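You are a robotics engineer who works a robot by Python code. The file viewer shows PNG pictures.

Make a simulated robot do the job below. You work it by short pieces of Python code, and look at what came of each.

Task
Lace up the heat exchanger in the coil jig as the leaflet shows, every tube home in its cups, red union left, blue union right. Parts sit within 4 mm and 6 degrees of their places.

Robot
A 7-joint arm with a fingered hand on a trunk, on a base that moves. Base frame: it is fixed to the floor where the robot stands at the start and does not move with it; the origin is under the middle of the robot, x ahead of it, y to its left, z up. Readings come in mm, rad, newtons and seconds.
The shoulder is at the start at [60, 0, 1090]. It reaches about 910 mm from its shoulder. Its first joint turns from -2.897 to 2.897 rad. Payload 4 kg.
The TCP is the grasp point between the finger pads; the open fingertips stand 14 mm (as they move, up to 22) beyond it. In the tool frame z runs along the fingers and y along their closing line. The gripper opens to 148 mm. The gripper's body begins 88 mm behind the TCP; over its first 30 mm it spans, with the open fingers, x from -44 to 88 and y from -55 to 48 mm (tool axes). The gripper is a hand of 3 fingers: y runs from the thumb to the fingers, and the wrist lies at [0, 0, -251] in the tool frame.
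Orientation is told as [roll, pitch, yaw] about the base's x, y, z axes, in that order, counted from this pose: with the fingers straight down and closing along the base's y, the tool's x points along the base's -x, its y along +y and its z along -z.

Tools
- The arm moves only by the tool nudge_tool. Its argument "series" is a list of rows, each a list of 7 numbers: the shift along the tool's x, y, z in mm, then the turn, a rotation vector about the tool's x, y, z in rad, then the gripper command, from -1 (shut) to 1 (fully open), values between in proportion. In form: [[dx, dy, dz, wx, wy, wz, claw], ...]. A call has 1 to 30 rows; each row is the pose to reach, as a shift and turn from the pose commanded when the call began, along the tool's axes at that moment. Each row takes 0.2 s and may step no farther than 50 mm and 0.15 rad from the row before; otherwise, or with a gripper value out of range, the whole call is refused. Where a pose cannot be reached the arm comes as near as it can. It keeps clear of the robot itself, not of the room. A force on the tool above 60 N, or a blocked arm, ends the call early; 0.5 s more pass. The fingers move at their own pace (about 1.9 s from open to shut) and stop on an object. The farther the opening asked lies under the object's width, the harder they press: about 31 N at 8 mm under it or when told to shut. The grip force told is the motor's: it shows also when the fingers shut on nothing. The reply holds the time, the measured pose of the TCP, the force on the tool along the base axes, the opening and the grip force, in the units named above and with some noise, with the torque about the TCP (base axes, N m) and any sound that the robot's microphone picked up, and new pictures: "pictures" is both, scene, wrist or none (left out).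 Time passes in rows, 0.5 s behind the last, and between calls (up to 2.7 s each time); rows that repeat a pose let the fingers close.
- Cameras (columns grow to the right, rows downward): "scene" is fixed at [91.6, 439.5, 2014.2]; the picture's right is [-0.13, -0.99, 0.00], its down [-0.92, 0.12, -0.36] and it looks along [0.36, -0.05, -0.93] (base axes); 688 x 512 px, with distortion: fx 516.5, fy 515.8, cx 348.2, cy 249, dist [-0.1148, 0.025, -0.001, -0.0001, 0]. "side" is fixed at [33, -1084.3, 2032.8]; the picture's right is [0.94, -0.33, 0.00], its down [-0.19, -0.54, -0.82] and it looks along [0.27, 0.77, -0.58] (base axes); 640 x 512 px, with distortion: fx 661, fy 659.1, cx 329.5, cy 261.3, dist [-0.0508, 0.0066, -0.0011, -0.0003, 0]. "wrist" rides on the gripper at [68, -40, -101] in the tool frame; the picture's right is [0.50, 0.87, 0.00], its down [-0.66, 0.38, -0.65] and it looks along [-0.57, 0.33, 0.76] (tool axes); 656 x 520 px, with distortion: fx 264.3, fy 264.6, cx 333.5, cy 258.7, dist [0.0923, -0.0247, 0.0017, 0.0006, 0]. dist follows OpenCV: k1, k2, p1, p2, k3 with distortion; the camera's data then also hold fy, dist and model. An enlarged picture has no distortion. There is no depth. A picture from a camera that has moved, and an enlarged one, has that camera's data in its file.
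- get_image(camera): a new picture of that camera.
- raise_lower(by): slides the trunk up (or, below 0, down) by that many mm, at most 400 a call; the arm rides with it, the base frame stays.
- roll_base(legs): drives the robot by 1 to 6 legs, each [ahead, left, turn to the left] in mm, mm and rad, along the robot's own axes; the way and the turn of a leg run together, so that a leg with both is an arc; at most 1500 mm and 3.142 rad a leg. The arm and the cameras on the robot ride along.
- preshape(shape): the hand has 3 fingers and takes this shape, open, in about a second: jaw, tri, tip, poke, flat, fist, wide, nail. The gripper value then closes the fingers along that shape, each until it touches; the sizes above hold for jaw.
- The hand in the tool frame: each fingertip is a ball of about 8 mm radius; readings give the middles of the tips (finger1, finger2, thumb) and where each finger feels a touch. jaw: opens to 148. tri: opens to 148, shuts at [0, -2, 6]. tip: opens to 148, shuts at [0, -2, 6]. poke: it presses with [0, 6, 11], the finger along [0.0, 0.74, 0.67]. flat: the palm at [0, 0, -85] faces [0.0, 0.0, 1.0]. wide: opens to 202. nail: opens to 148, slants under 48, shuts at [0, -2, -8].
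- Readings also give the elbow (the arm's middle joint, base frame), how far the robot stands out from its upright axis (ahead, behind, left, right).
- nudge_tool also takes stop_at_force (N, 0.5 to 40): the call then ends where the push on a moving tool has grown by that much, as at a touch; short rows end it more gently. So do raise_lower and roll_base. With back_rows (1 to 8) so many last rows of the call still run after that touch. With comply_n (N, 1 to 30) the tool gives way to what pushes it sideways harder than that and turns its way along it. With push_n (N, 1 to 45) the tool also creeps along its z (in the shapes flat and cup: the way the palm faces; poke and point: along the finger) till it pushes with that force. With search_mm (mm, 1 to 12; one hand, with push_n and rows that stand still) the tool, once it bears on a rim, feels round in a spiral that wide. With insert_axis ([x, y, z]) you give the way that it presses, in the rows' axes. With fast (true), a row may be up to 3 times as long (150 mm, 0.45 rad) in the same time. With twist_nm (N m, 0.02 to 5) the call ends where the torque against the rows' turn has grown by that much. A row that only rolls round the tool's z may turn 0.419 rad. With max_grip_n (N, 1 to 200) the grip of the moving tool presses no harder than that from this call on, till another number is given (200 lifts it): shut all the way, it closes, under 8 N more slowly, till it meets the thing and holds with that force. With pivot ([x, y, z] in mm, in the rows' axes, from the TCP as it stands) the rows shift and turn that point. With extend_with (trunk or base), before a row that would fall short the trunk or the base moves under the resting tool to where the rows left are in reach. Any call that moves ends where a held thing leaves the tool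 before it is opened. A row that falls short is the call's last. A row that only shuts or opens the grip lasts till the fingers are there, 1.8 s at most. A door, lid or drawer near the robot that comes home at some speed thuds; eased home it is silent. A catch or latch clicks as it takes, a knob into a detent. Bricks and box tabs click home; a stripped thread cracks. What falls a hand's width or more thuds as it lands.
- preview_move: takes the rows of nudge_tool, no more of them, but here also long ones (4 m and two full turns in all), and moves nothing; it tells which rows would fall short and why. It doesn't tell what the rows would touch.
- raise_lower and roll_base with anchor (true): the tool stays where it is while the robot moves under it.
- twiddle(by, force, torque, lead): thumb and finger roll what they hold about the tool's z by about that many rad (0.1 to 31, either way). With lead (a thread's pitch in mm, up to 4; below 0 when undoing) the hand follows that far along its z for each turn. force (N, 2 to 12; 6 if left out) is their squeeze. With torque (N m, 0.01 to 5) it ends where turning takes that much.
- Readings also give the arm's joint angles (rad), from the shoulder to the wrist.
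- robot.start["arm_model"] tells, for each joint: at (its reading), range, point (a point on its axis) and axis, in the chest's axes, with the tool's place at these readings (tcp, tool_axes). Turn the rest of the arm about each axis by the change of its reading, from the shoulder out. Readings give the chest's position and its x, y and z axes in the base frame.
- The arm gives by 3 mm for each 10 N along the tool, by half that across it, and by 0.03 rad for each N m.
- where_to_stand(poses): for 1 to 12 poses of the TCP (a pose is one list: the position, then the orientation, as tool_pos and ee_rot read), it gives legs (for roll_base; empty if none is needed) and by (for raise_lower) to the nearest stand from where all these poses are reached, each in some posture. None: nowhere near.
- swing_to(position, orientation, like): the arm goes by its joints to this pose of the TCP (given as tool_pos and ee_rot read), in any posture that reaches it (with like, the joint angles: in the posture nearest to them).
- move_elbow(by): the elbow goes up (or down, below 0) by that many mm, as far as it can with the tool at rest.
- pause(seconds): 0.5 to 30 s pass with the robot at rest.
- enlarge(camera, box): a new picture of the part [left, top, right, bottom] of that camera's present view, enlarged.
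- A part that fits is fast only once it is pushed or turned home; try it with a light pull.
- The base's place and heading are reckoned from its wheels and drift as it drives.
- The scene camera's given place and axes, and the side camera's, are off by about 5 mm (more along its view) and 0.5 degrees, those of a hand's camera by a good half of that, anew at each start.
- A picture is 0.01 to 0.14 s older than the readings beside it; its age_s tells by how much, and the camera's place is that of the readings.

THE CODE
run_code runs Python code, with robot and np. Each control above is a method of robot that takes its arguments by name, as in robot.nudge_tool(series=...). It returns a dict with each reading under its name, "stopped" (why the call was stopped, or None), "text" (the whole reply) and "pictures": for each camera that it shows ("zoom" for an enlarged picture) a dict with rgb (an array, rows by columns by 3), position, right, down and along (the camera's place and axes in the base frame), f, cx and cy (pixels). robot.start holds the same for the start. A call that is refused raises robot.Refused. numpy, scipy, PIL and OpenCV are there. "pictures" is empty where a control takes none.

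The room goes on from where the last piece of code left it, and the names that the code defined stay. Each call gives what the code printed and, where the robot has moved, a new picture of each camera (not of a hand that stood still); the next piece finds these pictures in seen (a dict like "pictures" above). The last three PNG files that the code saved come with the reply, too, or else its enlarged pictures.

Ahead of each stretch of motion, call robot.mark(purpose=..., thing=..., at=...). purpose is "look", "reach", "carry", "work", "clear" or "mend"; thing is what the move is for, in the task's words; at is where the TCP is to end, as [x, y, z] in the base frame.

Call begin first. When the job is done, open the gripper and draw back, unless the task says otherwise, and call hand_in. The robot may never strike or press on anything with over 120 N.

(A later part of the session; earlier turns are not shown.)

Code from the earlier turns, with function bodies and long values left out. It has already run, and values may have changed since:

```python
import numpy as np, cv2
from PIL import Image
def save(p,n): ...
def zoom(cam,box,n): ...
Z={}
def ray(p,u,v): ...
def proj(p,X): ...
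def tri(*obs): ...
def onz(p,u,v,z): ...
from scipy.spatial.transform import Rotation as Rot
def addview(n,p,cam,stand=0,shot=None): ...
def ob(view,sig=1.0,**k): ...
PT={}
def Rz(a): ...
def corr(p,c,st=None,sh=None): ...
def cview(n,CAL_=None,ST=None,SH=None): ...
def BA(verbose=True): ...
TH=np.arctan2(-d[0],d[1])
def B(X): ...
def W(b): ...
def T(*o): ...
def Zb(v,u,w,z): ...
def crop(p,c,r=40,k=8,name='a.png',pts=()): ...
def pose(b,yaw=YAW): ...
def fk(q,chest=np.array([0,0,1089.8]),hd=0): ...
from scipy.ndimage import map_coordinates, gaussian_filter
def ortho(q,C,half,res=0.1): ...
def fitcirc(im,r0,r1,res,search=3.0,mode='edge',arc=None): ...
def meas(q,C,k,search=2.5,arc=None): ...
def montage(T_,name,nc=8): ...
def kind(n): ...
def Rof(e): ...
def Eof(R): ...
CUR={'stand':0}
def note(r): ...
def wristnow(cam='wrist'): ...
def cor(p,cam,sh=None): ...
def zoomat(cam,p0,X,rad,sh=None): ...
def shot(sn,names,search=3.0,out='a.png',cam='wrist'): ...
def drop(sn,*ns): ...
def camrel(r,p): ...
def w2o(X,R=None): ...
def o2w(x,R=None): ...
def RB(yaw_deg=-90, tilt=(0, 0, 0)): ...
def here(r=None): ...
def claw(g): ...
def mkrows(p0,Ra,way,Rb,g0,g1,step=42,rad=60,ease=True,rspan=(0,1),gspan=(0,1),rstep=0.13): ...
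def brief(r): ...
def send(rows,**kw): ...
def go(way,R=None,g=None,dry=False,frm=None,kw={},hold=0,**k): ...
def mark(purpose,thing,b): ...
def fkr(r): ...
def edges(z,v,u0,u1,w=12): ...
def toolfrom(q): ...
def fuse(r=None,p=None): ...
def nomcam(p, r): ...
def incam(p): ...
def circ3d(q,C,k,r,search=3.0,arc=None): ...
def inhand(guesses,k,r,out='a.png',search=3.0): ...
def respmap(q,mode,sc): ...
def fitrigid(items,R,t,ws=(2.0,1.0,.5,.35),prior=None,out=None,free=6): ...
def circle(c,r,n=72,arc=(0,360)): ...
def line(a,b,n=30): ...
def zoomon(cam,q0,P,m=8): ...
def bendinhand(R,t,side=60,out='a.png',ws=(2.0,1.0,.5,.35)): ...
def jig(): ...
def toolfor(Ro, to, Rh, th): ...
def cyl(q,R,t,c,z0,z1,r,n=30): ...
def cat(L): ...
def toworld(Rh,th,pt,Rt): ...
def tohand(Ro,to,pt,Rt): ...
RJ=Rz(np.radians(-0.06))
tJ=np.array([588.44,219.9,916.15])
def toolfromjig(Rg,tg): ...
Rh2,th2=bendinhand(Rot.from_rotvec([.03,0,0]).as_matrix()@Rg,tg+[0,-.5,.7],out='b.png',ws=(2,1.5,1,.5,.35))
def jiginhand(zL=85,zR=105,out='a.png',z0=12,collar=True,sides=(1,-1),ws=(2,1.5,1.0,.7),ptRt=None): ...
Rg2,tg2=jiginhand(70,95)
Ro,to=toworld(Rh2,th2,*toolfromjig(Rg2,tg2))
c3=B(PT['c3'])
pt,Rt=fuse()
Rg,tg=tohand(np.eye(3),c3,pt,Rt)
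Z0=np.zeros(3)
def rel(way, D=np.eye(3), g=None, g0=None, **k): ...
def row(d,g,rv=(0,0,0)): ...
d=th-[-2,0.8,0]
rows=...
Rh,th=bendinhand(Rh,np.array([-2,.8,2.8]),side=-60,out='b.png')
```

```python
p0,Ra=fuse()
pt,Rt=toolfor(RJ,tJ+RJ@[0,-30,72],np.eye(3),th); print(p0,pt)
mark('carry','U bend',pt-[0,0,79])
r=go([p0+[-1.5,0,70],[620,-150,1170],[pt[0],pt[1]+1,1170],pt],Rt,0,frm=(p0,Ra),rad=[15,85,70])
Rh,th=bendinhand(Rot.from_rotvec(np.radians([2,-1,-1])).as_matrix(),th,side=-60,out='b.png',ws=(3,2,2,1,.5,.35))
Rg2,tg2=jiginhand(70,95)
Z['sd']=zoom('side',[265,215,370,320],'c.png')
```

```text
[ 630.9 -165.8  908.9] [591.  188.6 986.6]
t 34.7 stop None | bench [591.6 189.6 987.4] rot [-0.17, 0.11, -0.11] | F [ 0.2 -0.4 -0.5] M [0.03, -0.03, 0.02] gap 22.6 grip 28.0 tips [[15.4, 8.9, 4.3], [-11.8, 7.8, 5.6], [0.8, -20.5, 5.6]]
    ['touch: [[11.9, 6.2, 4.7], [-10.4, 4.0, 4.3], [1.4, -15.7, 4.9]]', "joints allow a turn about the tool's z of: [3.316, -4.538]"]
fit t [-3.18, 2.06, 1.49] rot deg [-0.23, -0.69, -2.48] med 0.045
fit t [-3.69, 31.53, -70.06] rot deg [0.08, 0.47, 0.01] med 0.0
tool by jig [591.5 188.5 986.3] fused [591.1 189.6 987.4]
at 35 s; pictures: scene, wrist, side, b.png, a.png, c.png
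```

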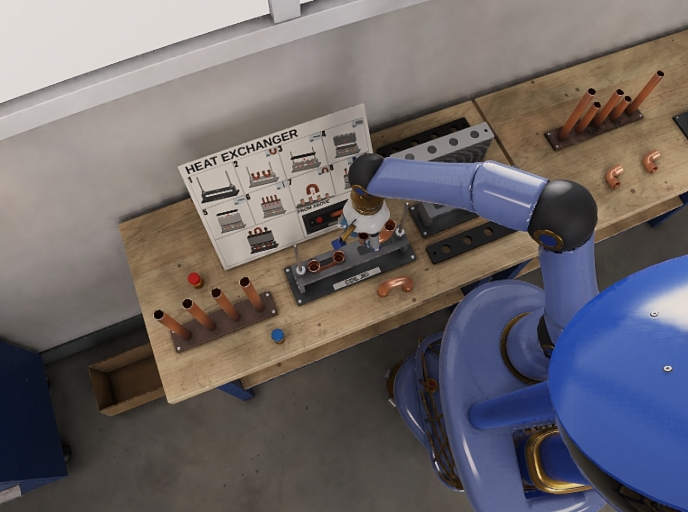

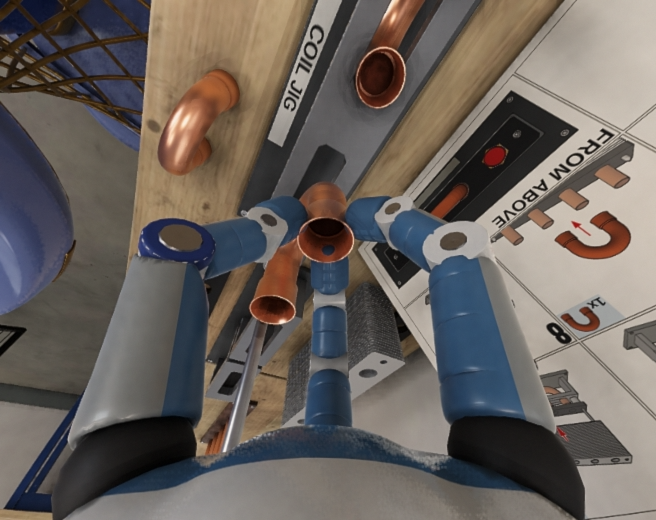

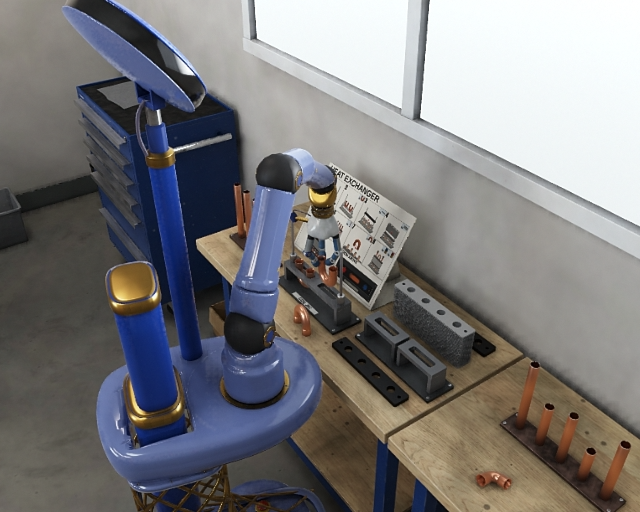

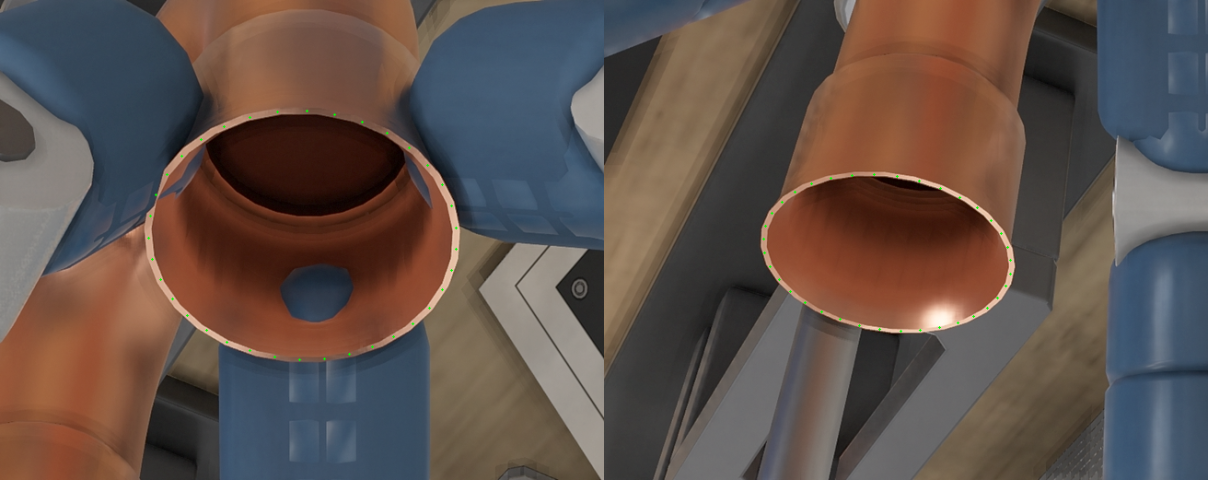

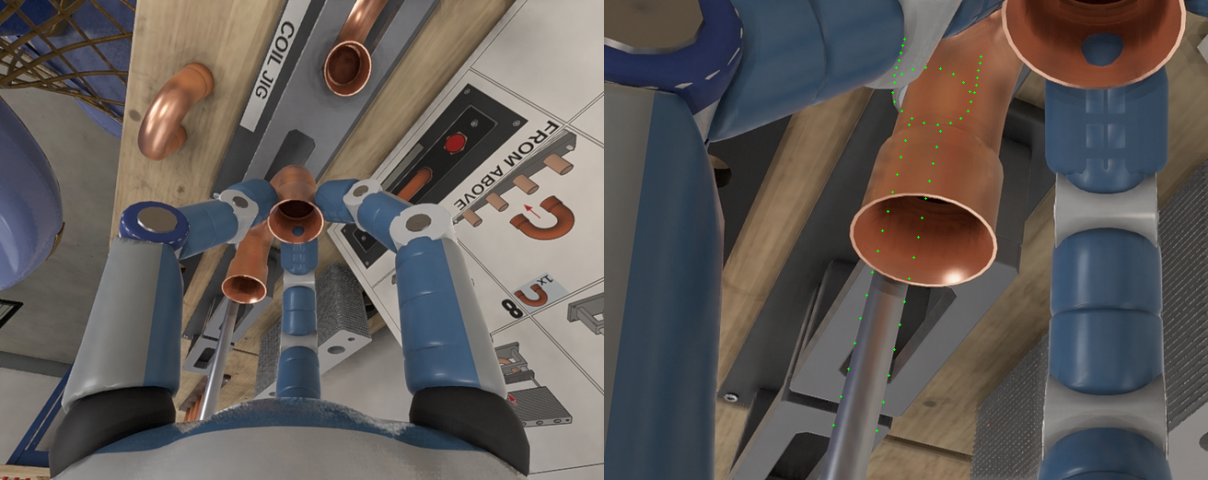

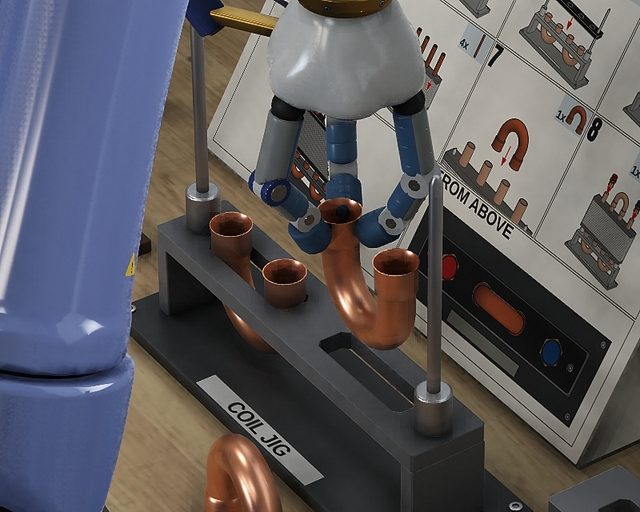

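```python
def orthob(q,c,ha,hl,res=0.2,grid=10,R=np.eye(3),t=np.zeros(3),gam=.7):
    aa,ll=np.meshgrid(np.arange(ha,-ha-1e-6,-res),np.arange(hl,-hl-1e-6,-res),indexing='ij')
    X=((np.array(c)+np.stack([aa.ravel(),ll.ravel(),0*aa.ravel()],1))@R.T+t)@Rz(TH).T
    uv=proj(q,X).reshape(*aa.shape,2).astype(np.float32); im=cv2.remap(q['rgb'],uv[...,0],uv[...,1],cv2.INTER_CUBIC)
    return np.ascontiguousarray((255*(im/255.)**gam).astype(np.uint8))
def prof(im,res,h,axis,sl,thr=3):
    g=gaussian_filter(im.astype(float),(1,1,0)); m=g[:,sl].mean(1) if axis==0 else g[sl].mean(0); d=np.linalg.norm(np.gradient(m,axis=0),axis=1)
    return [(round(h-i*res,1),round(d[i],1)) for i in range(1,len(d)-1) if d[i]>thr and d[i]>=d[i-1] and d[i]>d[i+1]]
ims=[]
for v in ('jig','s3','w2'):
    im=orthob(cview(v),[0,0,-23.5],32,145,R=RJ,t=tJ); ims.append(im)
    print(v,'a',prof(im,.2,32,0,slice(950,1100),2),'l',prof(im,.2,145,1,slice(145,175),2.5))
Image.fromarray(np.vstack(ims)).save('a.png')
```

```text
jig a [(31.2, np.float64(2.1)), (28.6, np.float64(2.8)), (27.8, np.float64(2.5)), (27.0, np.float64(3.3)), (26.0, np.float64(17.2)), (25.2, np.float64(18.4)), (24.4, np.float64(2.5)), (12.2, np.float64(6.6)), (11.2, np.float64(29.4)), (10.4, np.float64(4.9)), (7.6, np.float64(3.8)), (-12.0, np.float64(17.5)), (-13.2, np.float64(2.3)), (-25.4, np.float64(6.1)), (-26.4, np.float64(17.2)), (-27.2, np.float64(3.3)), (-29.2, np.float64(3.1)), (-30.0, np.float64(16.5)), (-30.8, np.float64(3.1))] l [(140.0, np.float64(15.5)), (138.2, np.float64(10.6)), (137.4, np.float64(8.0)), (135.6, np.float64(2.7)), (132.0, np.float64(3.1)), (130.2, np.float64(2.9)), (128.8, np.float64(7.8)), (127.0, np.float64(3.9)), (124.6, np.float64(7.5)), (123.8, np.float64(6.6)), (120.6, np.float64(4.4)), (117.6, np.float64(4.4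)), (116.8, np.float64(6.3)), (115.6, np.float64(2.9)), (113.8, np.float64(8.4)), (113.0, np.float64(6.9)), (111.8, np.float64(5.7)), (105.8, np.float64(2.9)), (102.0, np.float64(12.1)), (20.2, np.float64(4.3)), (19.6, np.float64(3.3)), (18.6, np.float64(24.7)), (-18.0, np.float64(18.7)), (-98.6, np.float64(4.6)), (-100.4, np.float64(3.0)), (-101.4, np.float64(19.3)), (-102.4, np.float64(3.8)), (-111.4, np.float64(7.3)), (-112.4, np.float64(3.6)), (-119.4, np.float64(4.1)), (-120.6, np.float64(10.9)), (-122.2, np.float64(3.1)), (-123.2, np.float64(3.3)), (-124.8, np.float64(3.8)), (-125.6, np.float64(4.1)), (-128.6, np.float64(3.6)), (-133.0, np.float64(3.8)), (-133.8, np.float64(3.7)), (-134.8, np.float64(6.4)), (-135.6, np.float64(8.8)), (-137.0, np.float64(15.9)), (-137.8, np.float64(20.4)), (-138.6, np.float64(3.0))]
s3 a [(31.8, np.float64(2.1)), (26.2, np.float64(5.0)), (25.4, np.float64(14.6)), (24.4, np.float64(8.2)), (11.8, np.float64(8.9)), (10.8, np.float64(28.2)), (9.8, np.float64(4.4)), (3.2, np.float64(5.7)), (2.0, np.float64(31.2)), (1.0, np.float64(34.9)), (0.0, np.float64(7.7)), (-11.0, np.float64(4.6)), (-12.0, np.float64(22.9)), (-25.8, np.float64(5.5)), (-26.8, np.float64(15.9)), (-27.8, np.float64(2.6))] l [(107.6, np.float64(3.0)), (100.0, np.float64(11.5)), (83.2, np.float64(13.2)), (78.0, np.float64(4.5)), (76.6, np.float64(17.5)), (75.4, np.float64(8.6)), (74.2, np.float64(4.2)), (73.0, np.float64(2.5)), (69.0, np.float64(7.0)), (52.2, np.float64(3.0)), (50.4, np.float64(2.7)), (44.8, np.float64(3.1)), (44.0, np.float64(2.6)), (33.6, np.float64(3.0)), (18.8, np.float64(5.6)), (17.8, np.float64(21.1)), (16.4, np.float64(7.1)), (-18.2, np.float64(3.4)), (-19.6, np.float64(24.9)), (-21.0, np.float64(4.0)), (-32.6, np.float64(3.6)), (-35.6, np.float64(5.5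)), (-36.8, np.float64(4.4)), (-37.6, np.float64(2.9)), (-60.4, np.float64(2.6)), (-101.4, np.float64(5.3)), (-102.2, np.float64(12.5)), (-103.6, np.float64(3.2)), (-132.4, np.float64(3.7)), (-133.6, np.float64(2.7)), (-137.0, np.float64(2.7)), (-138.8, np.float64(5.8)), (-139.8, np.float64(6.2))]
w2 a [(26.8, np.float64(2.1)), (25.6, np.float64(8.6)), (24.4, np.float64(5.3)), (12.0, np.float64(4.7)), (10.8, np.float64(19.0)), (4.6, np.float64(2.3)), (3.4, np.float64(3.1)), (-12.2, np.float64(15.0)), (-25.4, np.float64(3.0)), (-26.6, np.float64(12.4)), (-31.8, np.float64(3.4))] l [(109.4, np.float64(3.1)), (108.0, np.float64(2.6)), (100.6, np.float64(12.9)), (88.2, np.float64(3.3)), (18.0, np.float64(19.4)), (-19.2, np.float64(25.6)), (-20.4, np.float64(2.7)), (-26.0, np.float64(3.9)), (-102.0, np.float64(16.0)), (-106.6, np.float64(2.5)), (-131.6, np.float64(4.1)), (-132.8, np.float64(4.1)), (-134.2, np.float64(2.5)), (-137.8, np.float64(4.9))]
at 35 s; pictures: a.png
```

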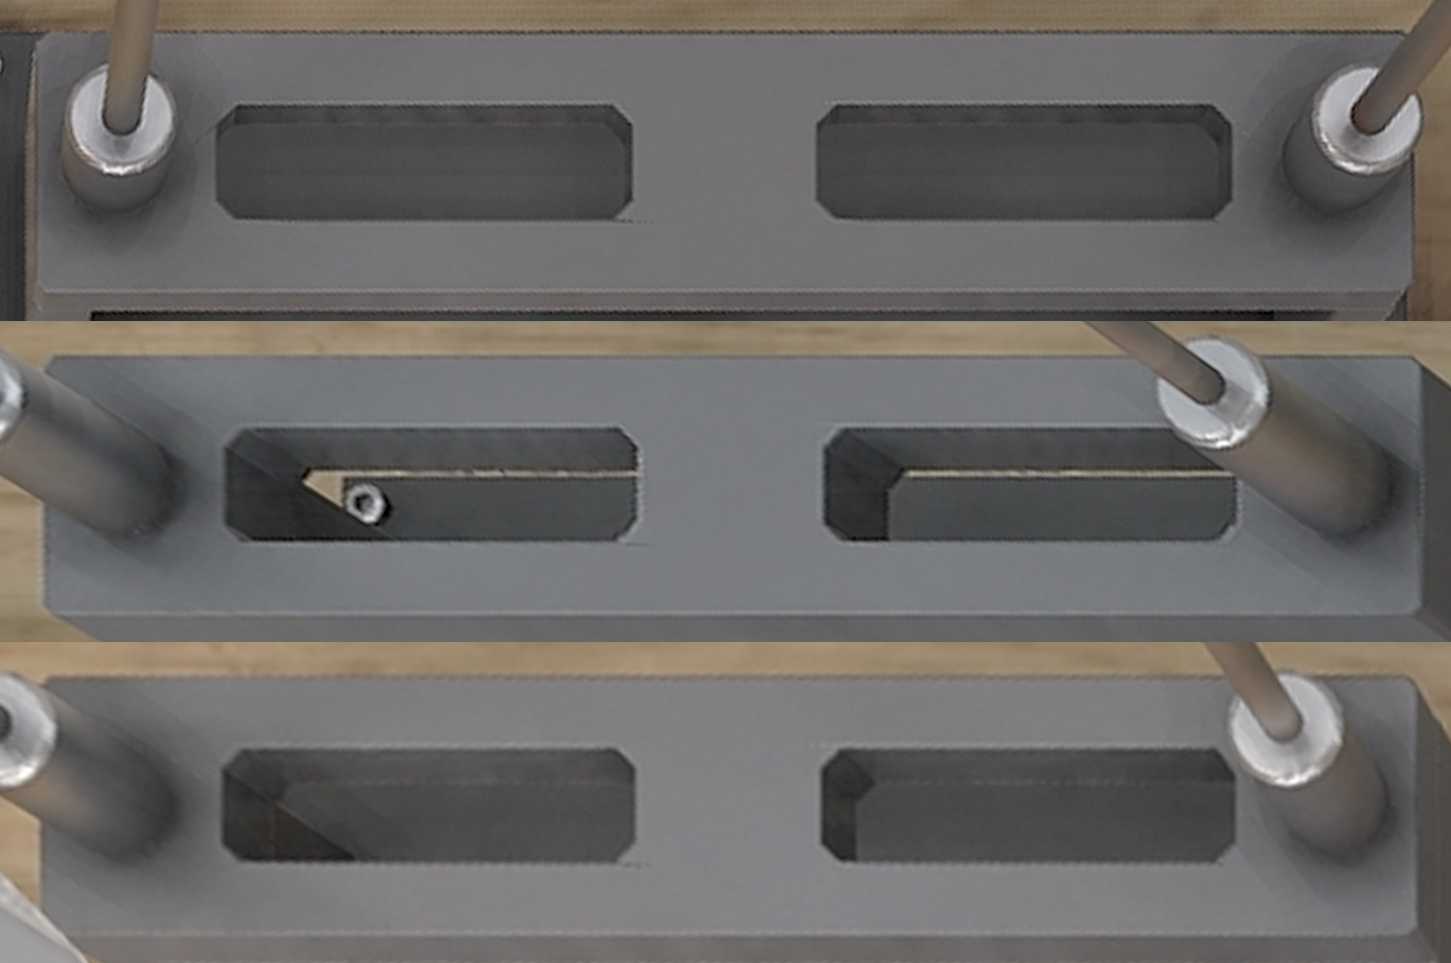

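```python
ZS=-22.6
def fitjig(segs,out='a.png',ws=(2,1.5,1.0,.6,.4),prior=[1.5,1.5,1.5,.003,.003,.003],ptRt=None):
    """segs: list of groups; a group is a function(q,R,t)->list of (M,Tn,mode)"""
    pt,Rt=ptRt or fuse(); Rg,tg=tohand(RJ,tJ,pt,Rt); q0=incam(wristnow()); items=[]
    for grp in segs:
        L=grp(q0,Rg,tg); q=incam(zoomon('wrist',q0,np.vstack([l[0] for l in L])@Rg.T+tg,10))
        items+=[(q,l[0],l[1],l[2] if len(l)>2 else 'edge') for l in L]
    Rg2,tg2=fitrigid(items,Rg,tg,ws=ws,out=out,prior=prior); print('tool by jig',toolfromjig(Rg2,tg2)[0],'fused',pt)
    return Rg2,tg2
segs=[lambda q,R,t:[line([-26,50,ZS],[-26,-35,ZS]),line([26,40,ZS],[26,-35,ZS]),line([-7,-18.5,ZS],[7,-18.5,ZS],20),line([-11.5,-23,ZS],[-11.5,-45,ZS],20),line([11.5,-23,ZS],[11.5,-34,ZS],12),circle([-.1,30.7,-6.2],13,40)+('ridge',)],
      lambda q,R,t:cyl(q,R,t,[0,-122],62,108,4.0)]
Rg2,tg2=fitjig(segs)
p0,Ra=toolfromjig(Rg2,tg2); Ro,to=toworld(Rh,th,p0,Ra); print(to-tJ,to+Ro@[0,-60,0]-tJ,np.degrees(Rot.from_matrix(Ro).as_rotvec()))
```

```text
fit t [-3.34, 30.14, -69.66] rot deg [2.47, 0.33, 0.4] med 0.049
tool by jig [591.1 192.8 987.1] fused [591.1 189.6 987.4]
[ -0.5 -25.   72.3] [ -3.5 -84.8  75.1] [-2.7 -1.1 -2.9]
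at 35 s; pictures: a.png
```

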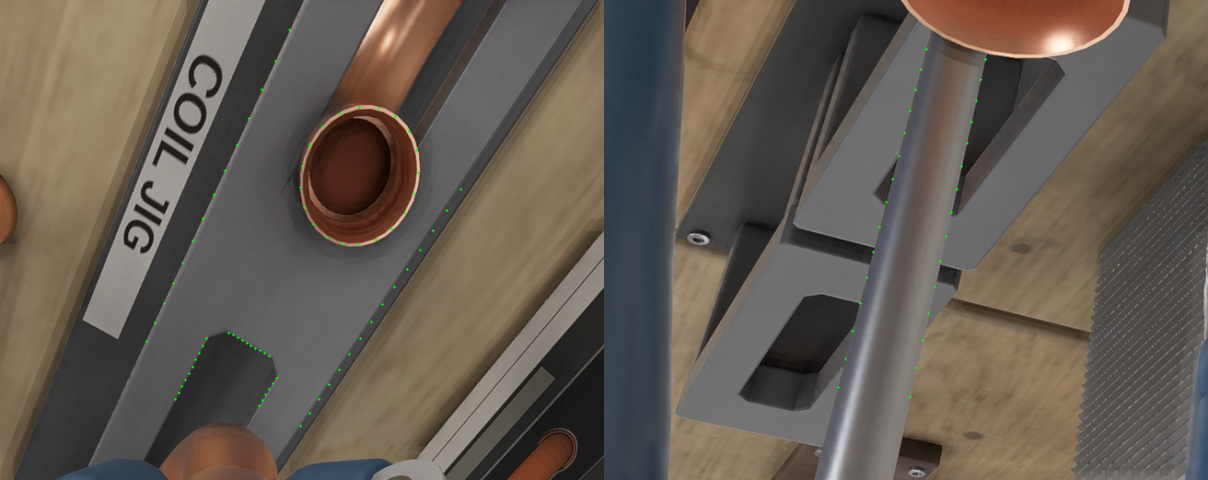

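```python
def fitrigid(items,R,t,ws=(2.0,1.0,.5,.35),prior=None,out=None,quiet=False):
    R=np.array(R,float);t=np.array(t,float);R_0,t_0=R.copy(),t.copy();Q=Rz(TH);maps={}
    prior=np.array([30,30,30,.5,.5,.5] if prior is None else prior,float)
    for w in ws:
        data=[]
        for q,M,Tn,mode in items:
            X=(M@R.T+t)@Q.T; uv=proj(q,X); tn=proj(q,X+0.1*Tn@R.T@Q.T)-uv; tn/=np.linalg.norm(tn,axis=1)[:,None]; nn=np.stack([tn[:,1],-tn[:,0]],1)
            sc=q['f']/np.linalg.norm(X.mean(0)-q['position']); key=(id(q['rgb']),mode)
            if key not in maps: maps[key]=respmap(q,mode,sc)
            dr=np.linspace(-w,w,61)*sc; px=uv[:,0]+dr[:,None]*nn[:,0]; py=uv[:,1]+dr[:,None]*nn[:,1]
            if mode=='ridge': e=np.maximum(map_coordinates(maps[key],[py,px],order=1),0)
            else:
                gy,gx=maps[key]; e=np.sqrt(sum((map_coordinates(gx[...,k],[py,px],order=1)*nn[:,0]+map_coordinates(gy[...,k],[py,px],order=1)*nn[:,1])**2 for k in range(3)))
            k=e.argmax(0); m=e.max(0); H_,W_=q['rgb'].shape[:2]
            wt=np.minimum(1,m/(np.median(m)+1e-9))*((k>0)&(k<60)&(uv[:,0]>3)&(uv[:,1]>3)&(uv[:,0]<W_-4)&(uv[:,1]<H_-4))
            data.append((q,M,uv+dr[k][:,None]*nn,nn,wt,sc))
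        WT=np.concatenate([d[4]/(np.hypot(0.08,0.4/d[5])*np.sqrt(max(1,len(d[1])/6))) for d in data])
        def err(x):
            R1=Rot.from_rotvec(x[3:]).as_matrix()@R;t1=t+x[:3]
            return np.concatenate([((proj(q,(M@R1.T+t1)@Q.T)-o)*nn).sum(1)/sc for q,M,o,nn,wt,sc in data]),np.r_[t1-t_0,Rot.from_matrix(R1@R_0.T).as_rotvec()]/prior
        x=np.zeros(6); h=np.array([.01,.01,.01,1e-4,1e-4,1e-4])
        for it in range(8):
            e0,p0_=err(x); Js=[err(x+np.eye(6)[j]*h[j]) for j in range(6)]
            Je=np.array([(a-e0)/h[j] for j,(a,b) in enumerate(Js)]).T; Jp=np.array([(b-p0_)/h[j] for j,(a,b) in enumerate(Js)]).T
            c=max(0.1,w*(0.6 if it<3 else 0.3)); ww=WT/np.sqrt(1+(e0/c)**2)
            A=np.vstack([Je*ww[:,None],Jp]); x=x-np.linalg.lstsq(A,np.r_[e0*ww,p0_],rcond=None)[0]
        e0=err(x)[0]; R=Rot.from_rotvec(x[3:]).as_matrix()@R; t=t+x[:3]
    sd=np.sqrt(np.diag(np.linalg.inv(A.T@A))); good=float(np.mean((np.abs(e0)<.2)&(WT>0)))
    if out:
        ims={}
        for q,M,Tn,mode in items:
            im=ims.setdefault(id(q['rgb']),np.ascontiguousarray((255*(q['rgb']/255.)**.75).astype(np.uint8)))
            for u,v in proj(q,(M@R.T+t)@Q.T)[::2]:
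                if abs(u)<5000 and abs(v)<5000: cv2.circle(im,(int(round(u)),int(round(v))),1,(0,255,0),-1)
        L=[cv2.resize(i,(int(i.shape[1]*420/i.shape[0]),420),interpolation=cv2.INTER_AREA) for i in ims.values()]
        Image.fromarray(np.hstack(L)).save(out)
    if not quiet: print('fit t',np.round(t,2).tolist(),'rot',np.round(np.degrees(Rot.from_matrix(R).as_rotvec()),2).tolist(),'good',round(good,2),'sd',np.round(np.r_[sd[:3],np.degrees(sd[3:])],2).tolist())
    CUR['good']=good
    return R,t
segs=[lambda q,R,t:[line([26,40,ZS],[26,-35,ZS]),line([-7,-18.5,ZS],[7,-18.5,ZS],20),line([-11.5,-23,ZS],[-11.5,-45,ZS],20),line([11.5,-23,ZS],[11.5,-34,ZS],12),circle([-.1,30.7,-6.2],13,40)+('ridge',)],
      lambda q,R,t:cyl(q,R,t,[0,-122],62,108,4.0)]
Rg2,tg2=fitjig(segs)
Rh,th=bendinhand(Rh,th,side=-60,out=None)
p0,Ra=toolfromjig(Rg2,tg2); Ro,to=toworld(Rh,th,p0,Ra); print(to-tJ,to+Ro@[0,-60,0]-tJ,np.degrees(Rot.from_matrix(Ro).as_rotvec()))
```

```text
fit t [-2.81, 30.23, -73.04] rot [0.16, -0.01, 0.05] good 0.69 sd [0.07, 0.08, 0.34, 0.16, 0.07, 0.07]
tool by jig [591.2 189.9 989.3] fused [591.1 189.6 987.4]
fit t [-3.18, 2.08, 1.49] rot [-0.23, -0.68, -2.47] good 0.94 sd [0.17, 0.31, 0.46, 0.24, 0.44, 0.13]
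[ -0.4 -27.9  74.6] [ -3.1 -87.9  75. ] [-0.4 -0.7 -2.6]
at 35 s; pictures: a.png
```

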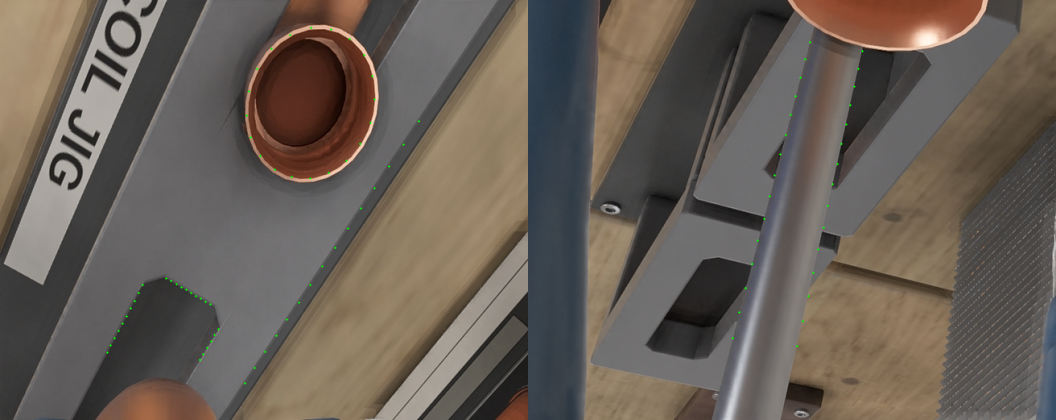

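```python
def fixedfit(parts,R,t,cams=('scene','side'),out='a.png',ws=(2,1.5,1,.6),prior=None,m=6):
    items=[]
    for cam in cams:
        q0=cor(wristnow(cam),cam); L=parts(q0,R,t) if callable(parts) else parts
        q=cor(zoomon(cam,q0,np.vstack([l[0] for l in L])@R.T+t,m),cam)
        items+=[(q,l[0],l[1],l[2] if len(l)>2 else 'edge') for l in L]
    return fitrigid(items,R,t,ws=ws,out=out,prior=prior)
BEND=lambda s:[circle([0,0,0],13)+('ridge',),circle([0,s,0],13)+('ridge',)]
Ro,to=fixedfit(BEND(60),RJ,tJ+[0,30.5,-6.2]); print(to-tJ,to+Ro@[0,60,0]-tJ)
b1=(Ro,to)
segs=[lambda q,R,t:[line([26,40,ZS],[26,-35,ZS]),line([-7,-18.5,ZS],[7,-18.5,ZS],20),line([-11.5,-23,ZS],[-11.5,-45,ZS],20),line([11.5,-23,ZS],[11.5,-34,ZS],12)],
      lambda q,R,t:cyl(q,R,t,[0,-122],62,108,4.0)]
Rg2,tg2=fitjig(segs,out='b.png')
p0,Ra=toolfromjig(Rg2,tg2); Ro,to=toworld(Rh,th,p0,Ra); print(to-tJ,to+Ro@[0,-60,0]-tJ,np.degrees(Rot.from_matrix(Ro).as_rotvec()))
```

```text
fit t [588.43, 250.42, 909.63] rot [-0.02, -0.49, -0.48] good 0.9 sd [0.12, 0.08, 0.18, 0.25, 0.78, 0.16]
[-0.  30.5 -6.5] [ 0.5 90.5 -6.5]
fit t [-2.69, 29.72, -74.97] rot [0.08, -0.15, 0.14] good 0.89 sd [0.12, 0.15, 0.44, 0.16, 0.07, 0.09]
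tool by jig [591.2 190.3 991.1] fused [591.1 189.6 987.4]
[ -0.4 -27.5  76.5] [ -3.2 -87.5  76.8] [-0.3 -0.5 -2.7]
at 35 s; pictures: a.png, b.png
```

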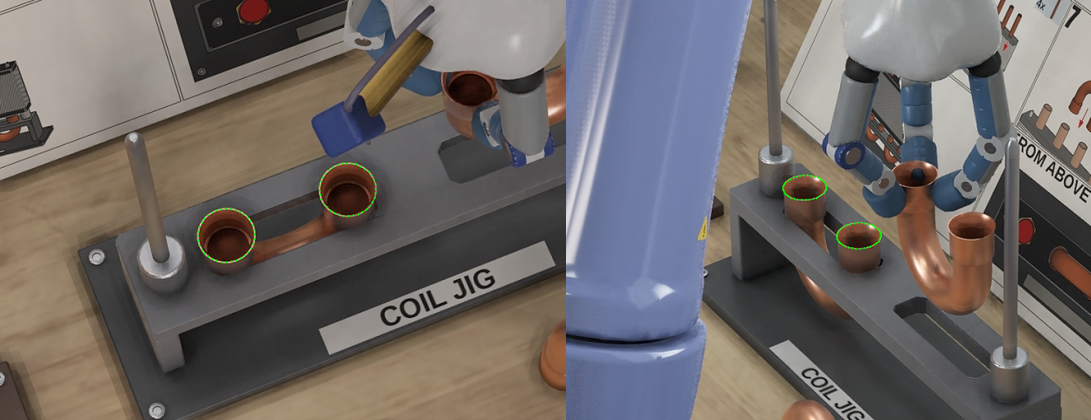

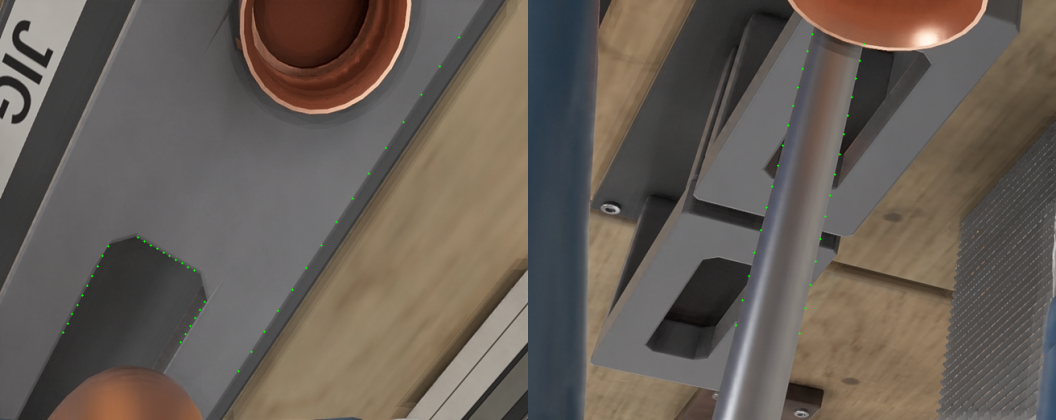

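```python
ZS=-24.5
segs=[lambda q,R,t:[line([26,40,ZS],[26,-35,ZS]),line([-7,-18.5,ZS],[7,-18.5,ZS],20),line([-11.5,-23,ZS],[-11.5,-45,ZS],20),line([11.5,-23,ZS],[11.5,-34,ZS],12),circle([0,30.5,-6.5],13,40)+('ridge',)],
      lambda q,R,t:cyl(q,R,t,[0,-122],62,108,4.0)]
Rg2,tg2=fitjig(segs,out='b.png')
p0,Ra=toolfromjig(Rg2,tg2); Ro,to=toworld(Rh,th,p0,Ra); print(to-tJ,to+Ro@[0,-60,0]-tJ,np.degrees(Rot.from_matrix(Ro).as_rotvec()))
R_,t_=fixedfit(BEND(-60),Ro,to,out='a.png'); print(t_-tJ,t_+R_@[0,-60,0]-tJ)
```

```text
fit t [-3.0, 30.45, -70.44] rot [0.14, -0.05, 0.15] good 0.81 sd [0.06, 0.07, 0.29, 0.15, 0.05, 0.05]
tool by jig [591.4 189.6 986.7] fused [591.1 189.6 987.4]
[ -0.2 -28.2  72. ] [ -3.  -88.1  72.4] [-0.4 -0.6 -2.7]
fit t [588.43, 191.24, 987.53] rot [-0.62, -0.3, -2.76] good 0.59 sd [0.19, 0.09, 0.21, 0.27, 0.87, 0.22]
[ -0.  -28.7  71.4] [ -2.9 -88.6  72. ]
at 35 s; pictures: b.png, a.png
```

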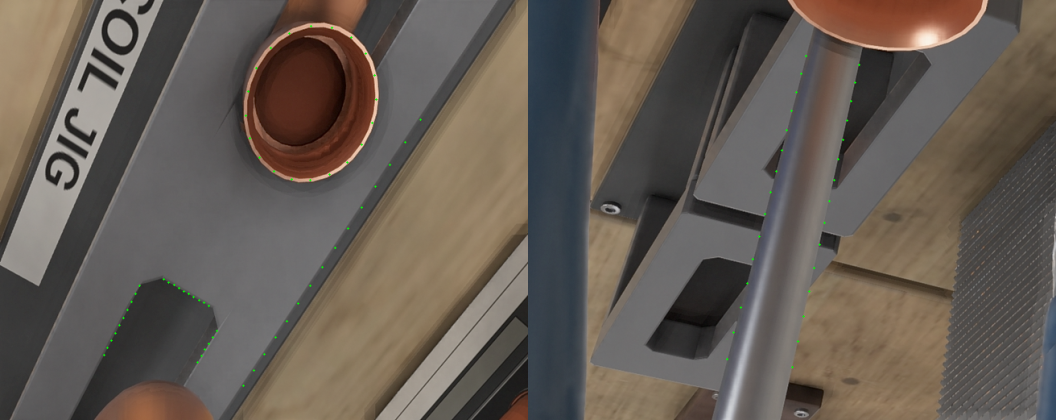

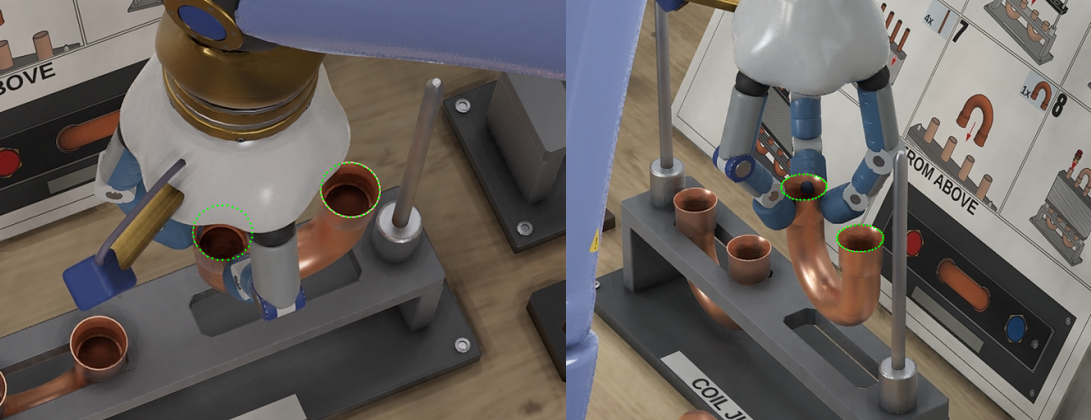

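```python
pt,Rt=toolfor(RJ,tJ+RJ@[0,-29.7,27],Rh,th)
r=go([[pt[0],pt[1],p0[2]-20],pt],Rt,0,frm=(p0+[0,-.2,-.2],Ra),rad=8,step=14,rspan=(0,.6))
Rh,th=bendinhand(Rh,th,side=-60,out=None)
pt,Rt=fuse(); Ro,to=toworld(Rh,th,pt,Rt); print('fused',to-tJ,to+Ro@[0,-60,0]-tJ,np.degrees(Rot.from_matrix(Ro).as_rotvec()))
R_,t_=fixedfit(BEND(-60),Ro,to,out='a.png',prior=[3,3,3,.004,.004,.004]); print(t_-tJ,t_+R_@[0,-60,0]-tJ)
segs=[lambda q,R,t:[line([26,50,ZS],[26,0,ZS]),circle([0,30.5,-6.5],13,40)+('ridge',)],lambda q,R,t:cyl(q,R,t,[0,-122],15,60,4.0)]
Rg2,tg2=fitjig(segs,out='b.png')
p0,Ra=toolfromjig(Rg2,tg2); Ro,to=toworld(Rh,th,p0,Ra); print(to-tJ,to+Ro@[0,-60,0]-tJ,np.degrees(Rot.from_matrix(Ro).as_rotvec()))
```

```text
t 36.1 stop None | bench [591.6 187.7 941.9] rot [0.05, 0.57, 2.35] | F [ 0.6  0.2 -1.4] M [0.05, 0.03, 0.0] gap 22.8 grip 27.4 tips [[15.4, 8.9, 4.3], [-11.8, 7.8, 5.6], [0.8, -20.5, 5.6]]
    ['touch: [[13.0, 5.9, 4.1], [-8.8, 3.5, 5.2], [0.9, -15.7, 5.4]]', "joints allow a turn about the tool's z of: [3.316, -4.363]"]
fit t [-3.14, 1.91, 1.31] rot [-0.21, -0.7, -2.28] good 0.94 sd [0.17, 0.32, 0.48, 0.24, 0.52, 0.13]
fused [  0.2 -30.4  26.9] [  0.3 -90.4  27.1] [-0.2 -0.2  0.1]
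fit t [588.65, 189.6, 942.01] rot [-0.18, -0.15, 0.07] good 0.52 sd [0.16, 0.09, 0.18, 0.17, 0.22, 0.16]
[  0.2 -30.3  25.9] [  0.3 -90.3  26. ]
fit t [-1.92, 31.83, -24.68] rot [-0.02, -0.51, -2.34] good 0.95 sd [0.09, 0.06, 0.32, 0.16, 0.09, 0.05]
tool by jig [591.8 188.2 940.8] fused [591.8 187.7 941.7]
[  0.2 -30.   26. ] [  0.2 -90.   26.2] [-0.2 -0.2 -0. ]
at 36 s; pictures: scene, wrist, side, a.png, b.png
```

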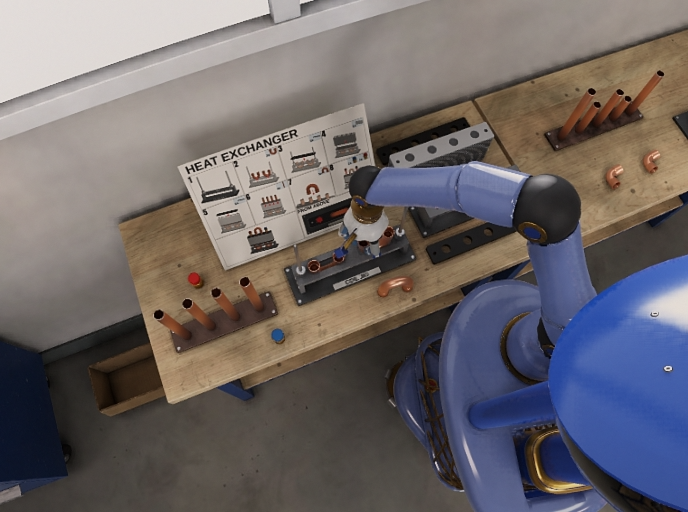

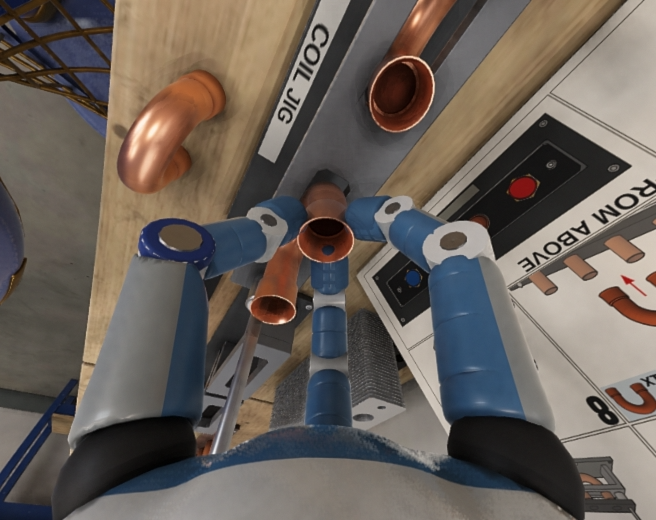

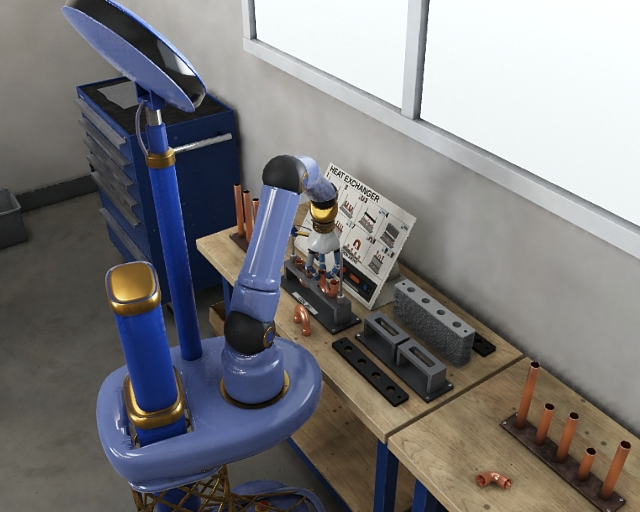

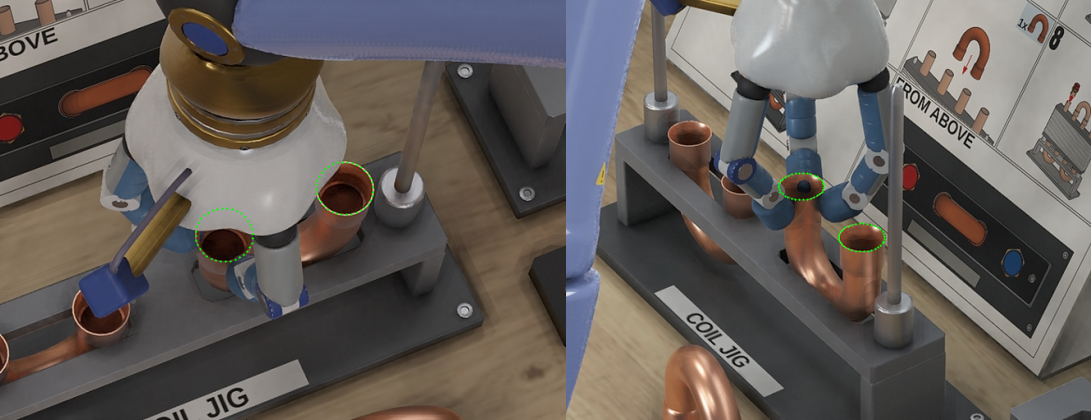

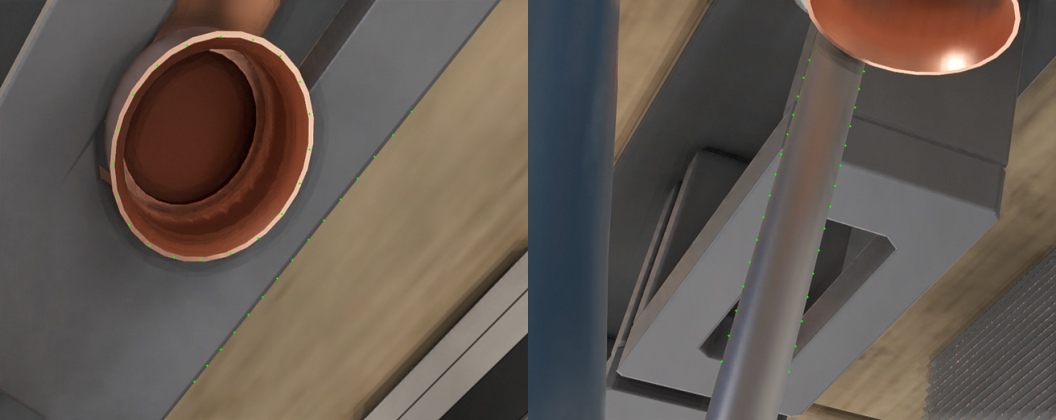

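```python
r=send([row([-.15,.5,-z],0) for z in (5,11,17,23,28,32.3)],stop_at_force=6)
Rh,th=bendinhand(Rh,th,side=-60,out='b.png',ws=(3,2,1,.5,.35))
pt,Rt=fuse(); Ro,to=toworld(Rh,th,pt,Rt); print('fused',to-tJ,to+Ro@[0,-60,0]-tJ,np.degrees(Rot.from_matrix(Ro).as_rotvec()))
R_,t_=fixedfit(BEND(-60),Ro,to,out='a.png',prior=[3,3,3,.01,.004,.004]); print(t_-tJ,t_+R_@[0,-60,0]-tJ)
```

```text
t 37.9 stop None | bench [590.1 188.  909.4] rot [0.05, 0.52, 2.23] | F [3.  0.7 1.2] M [0.04, -0.03, -0.04] gap 23.0 grip 28.2 tips [[15.9, 8.6, 6.2], [-11.8, 7.8, 5.6], [0.8, -20.5, 5.6]]
    ['touch: [[13.4, 6.2, 5.5], [-8.9, 3.4, 4.7], [1.1, -16.5, 4.7]]', "joints allow a turn about the tool's z of: [3.316, -4.363]"]
fit t [-3.55, 2.35, 1.95] rot [0.05, -0.78, -1.67] good 0.93 sd [0.17, 0.3, 0.45, 0.24, 0.48, 0.13]
fused [ -1.5 -29.4  -5.4] [ -0.8 -89.4  -5.6] [ 0.2 -0.3  0.7]
fit t [587.74, 190.14, 909.71] rot [-0.02, -0.28, 0.69] good 0.59 sd [0.14, 0.09, 0.2, 0.24, 0.22, 0.15]
[ -0.7 -29.8  -6.4] [  0.  -89.8  -6.4]
at 38 s; pictures: scene, wrist, side, b.png, a.png
```

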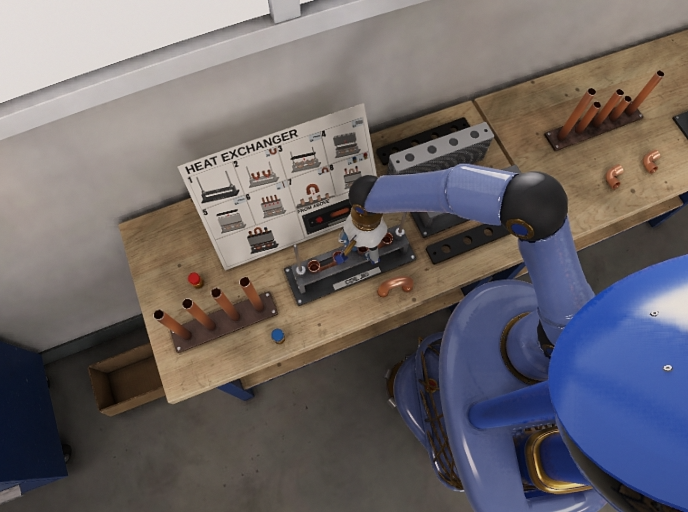

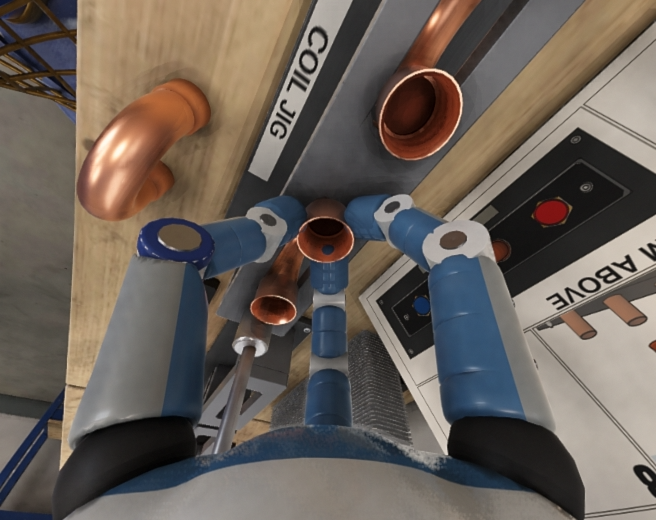

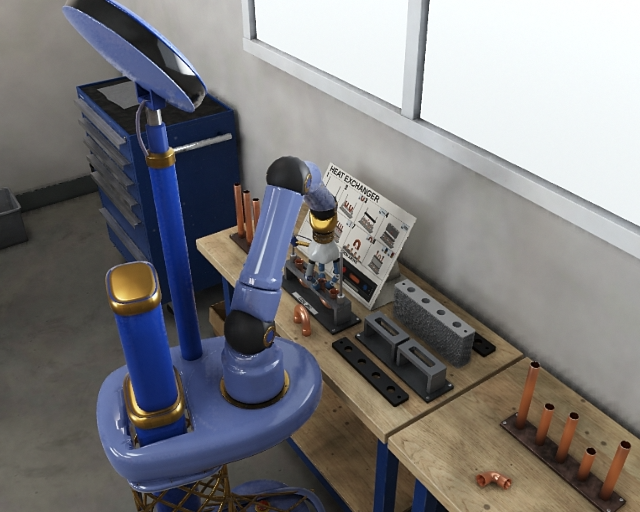

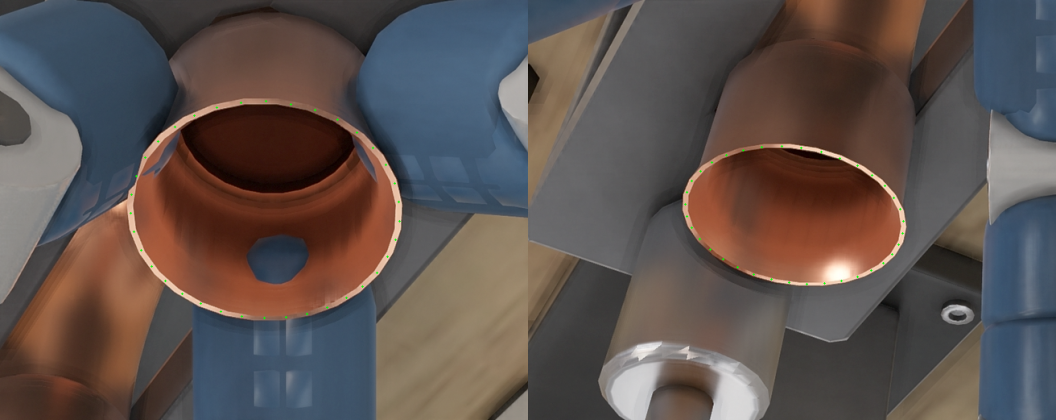

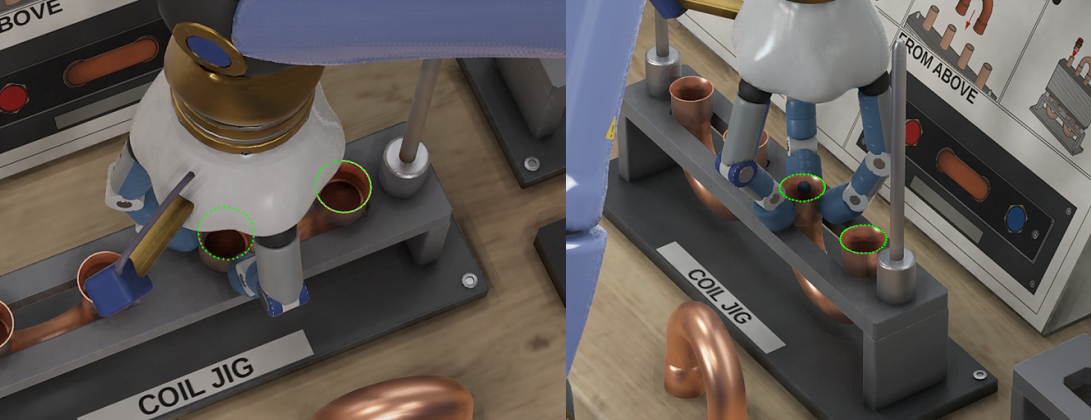

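```python
ZP=PT['p1sL'][2]; pL,pR=B(PT['p1sL']),B(PT['p1sR']); P1=(pL+pR)/2; y1=np.arctan2(-(pL-pR)[0],(pL-pR)[1]); print(P1,np.degrees(y1))
ims=[]
for v in ('right','w1','s6'):
    im=orthob(cview(v),[0,0,0],34,145,R=Rz(y1),t=P1,gam=.5); ims.append(im)
    print(v,'a',[(a,float(b)) for a,b in prof(im,.2,34,0,slice(690,760),2.5)],'l',[(a,float(b)) for a,b in prof(im,.2,145,1,slice(70,100),2.5)])
Image.fromarray(np.vstack(ims)).save('a.png')
def handpts(g):
    r=g/2+8; S=[]
    for az in (30,150,270):
        u=np.array([np.cos(np.radians(az)),np.sin(np.radians(az)),0]); K=[(38,-88),(0.55*r+43,-38),(0.85*r+17,-10),(r,6)]
        for (r0,z0),(r1,z1) in zip(K,K[1:]):
            for s_ in np.linspace(0,1,5): S.append(list(u*(r0+(r1-r0)*s_)+[0,0,z0+(z1-z0)*s_])+[13 if z1<0 else 10.5])
    for z in (-118,-140): S.append([0,0,z,52])
    for z in (-180,-215,-251): S.append([0,0,z,48])
    S+=[[72,-42,-106,22],[50,-29,-112,10]]
    return np.array(S)
def segd(P,a,b):
    a,b=np.array(a,float),np.array(b,float); s_=np.clip((P-a)@(b-a)/((b-a)@(b-a)),0,1); return np.linalg.norm(P-a-s_[:,None]*(b-a),axis=1)
OBST={'rodL':([588.5,341.9,890],[588.5,341.9,1063],4),'rodR':([588.3,97.9,890],[588.3,97.9,1063],4),'topbend':([492,174,850],[483,114,850],35)}
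for i,l in enumerate(np.linspace(90,506,15)): OBST[f'leaf{i}']=([686,l,820],[836,l,1084],3)
def clear(rows,p0,Ra,extra=None):
    out={}; prev=np.array([0]*6+[rows[0][6]],float)
    for r_ in rows:
        r_=np.array(r_)
        for s_ in (.33,.67,1):
            x=prev+(r_-prev)*s_; S=handpts((x[6]+1)*74) if CUR['g'] else handpts(CUR.get('gh',30))
            if extra is not None: S=np.vstack([S,extra])
            P=p0+Ra@x[:3]+S[:,:3]@(Ra@Rot.from_rotvec(x[3:6]).as_matrix()).T
            for k,(a,b,rr) in OBST.items():
                k=k.rstrip('0123456789') if k.startswith('leaf') else k; out[k]=min(out.get(k,1e9),round(float((segd(P,a,b)-S[:,3]-rr).min()),1))
        prev=r_
    return out
p0,Ra=fuse(); CUR['g']=44
way=[p0+[0,0,55],[495,160,975],[495,20,960],[P1[0]+11,P1[1],930],[P1[0]+11,P1[1],885]]
rows=mkrows(p0,Ra,way,RB(),44,86,rad=[25,60,60,40],gspan=(.5,.9)); print(len(rows),clear(rows,p0,Ra)); print(robot.preview_move(series=rows)['text'])
```

```text
[ 534.  -103.3  829.7] -0.07741965958011852
right a [(28.2, 6.9), (25.0, 4.4), (24.0, 24.3), (23.2, 6.0), (-24.0, 2.7), (-24.8, 3.7), (-26.2, 10.1), (-27.0, 27.3), (-30.8, 5.1)] l [(138.6, 21.9), (135.2, 9.5), (-134.2, 9.4), (-135.0, 33.9), (-135.8, 3.8), (-136.6, 3.1), (-140.8, 4.1)]
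w1 a [(27.6, 3.9), (24.0, 12.9), (22.6, 2.5), (-24.0, 8.0), (-27.0, 6.0), (-28.2, 23.3), (-31.4, 3.1), (-32.4, 3.2)] l [(140.0, 3.8), (137.0, 3.4), (135.0, 13.1), (133.8, 2.5), (-134.0, 6.2), (-134.8, 26.6), (-138.2, 5.6)]
s6 a [(31.4, 3.1), (24.8, 6.1), (24.0, 40.3), (23.2, 10.8), (-24.0, 11.1), (-30.6, 18.9), (-31.4, 57.8), (-32.2, 4.7)] l [(136.0, 5.5), (135.0, 34.9), (134.0, 10.1), (-135.2, 9.2), (-137.0, 4.3), (-138.6, 4.5), (-139.8, 3.6), (-141.0, 6.1)]
13 {'rodL': 67.5, 'rodR': 11.4, 'topbend': 45.5, 'leaf': 98.5}
every row is in reach
fingertips at the last pose, as now bent (base frame): [[560.0, 60.0, 880.0], [566.0, 33.0, 879.0], [536.0, 37.0, 880.0]]
at 38 s; pictures: scene, wrist, side, a.png
```

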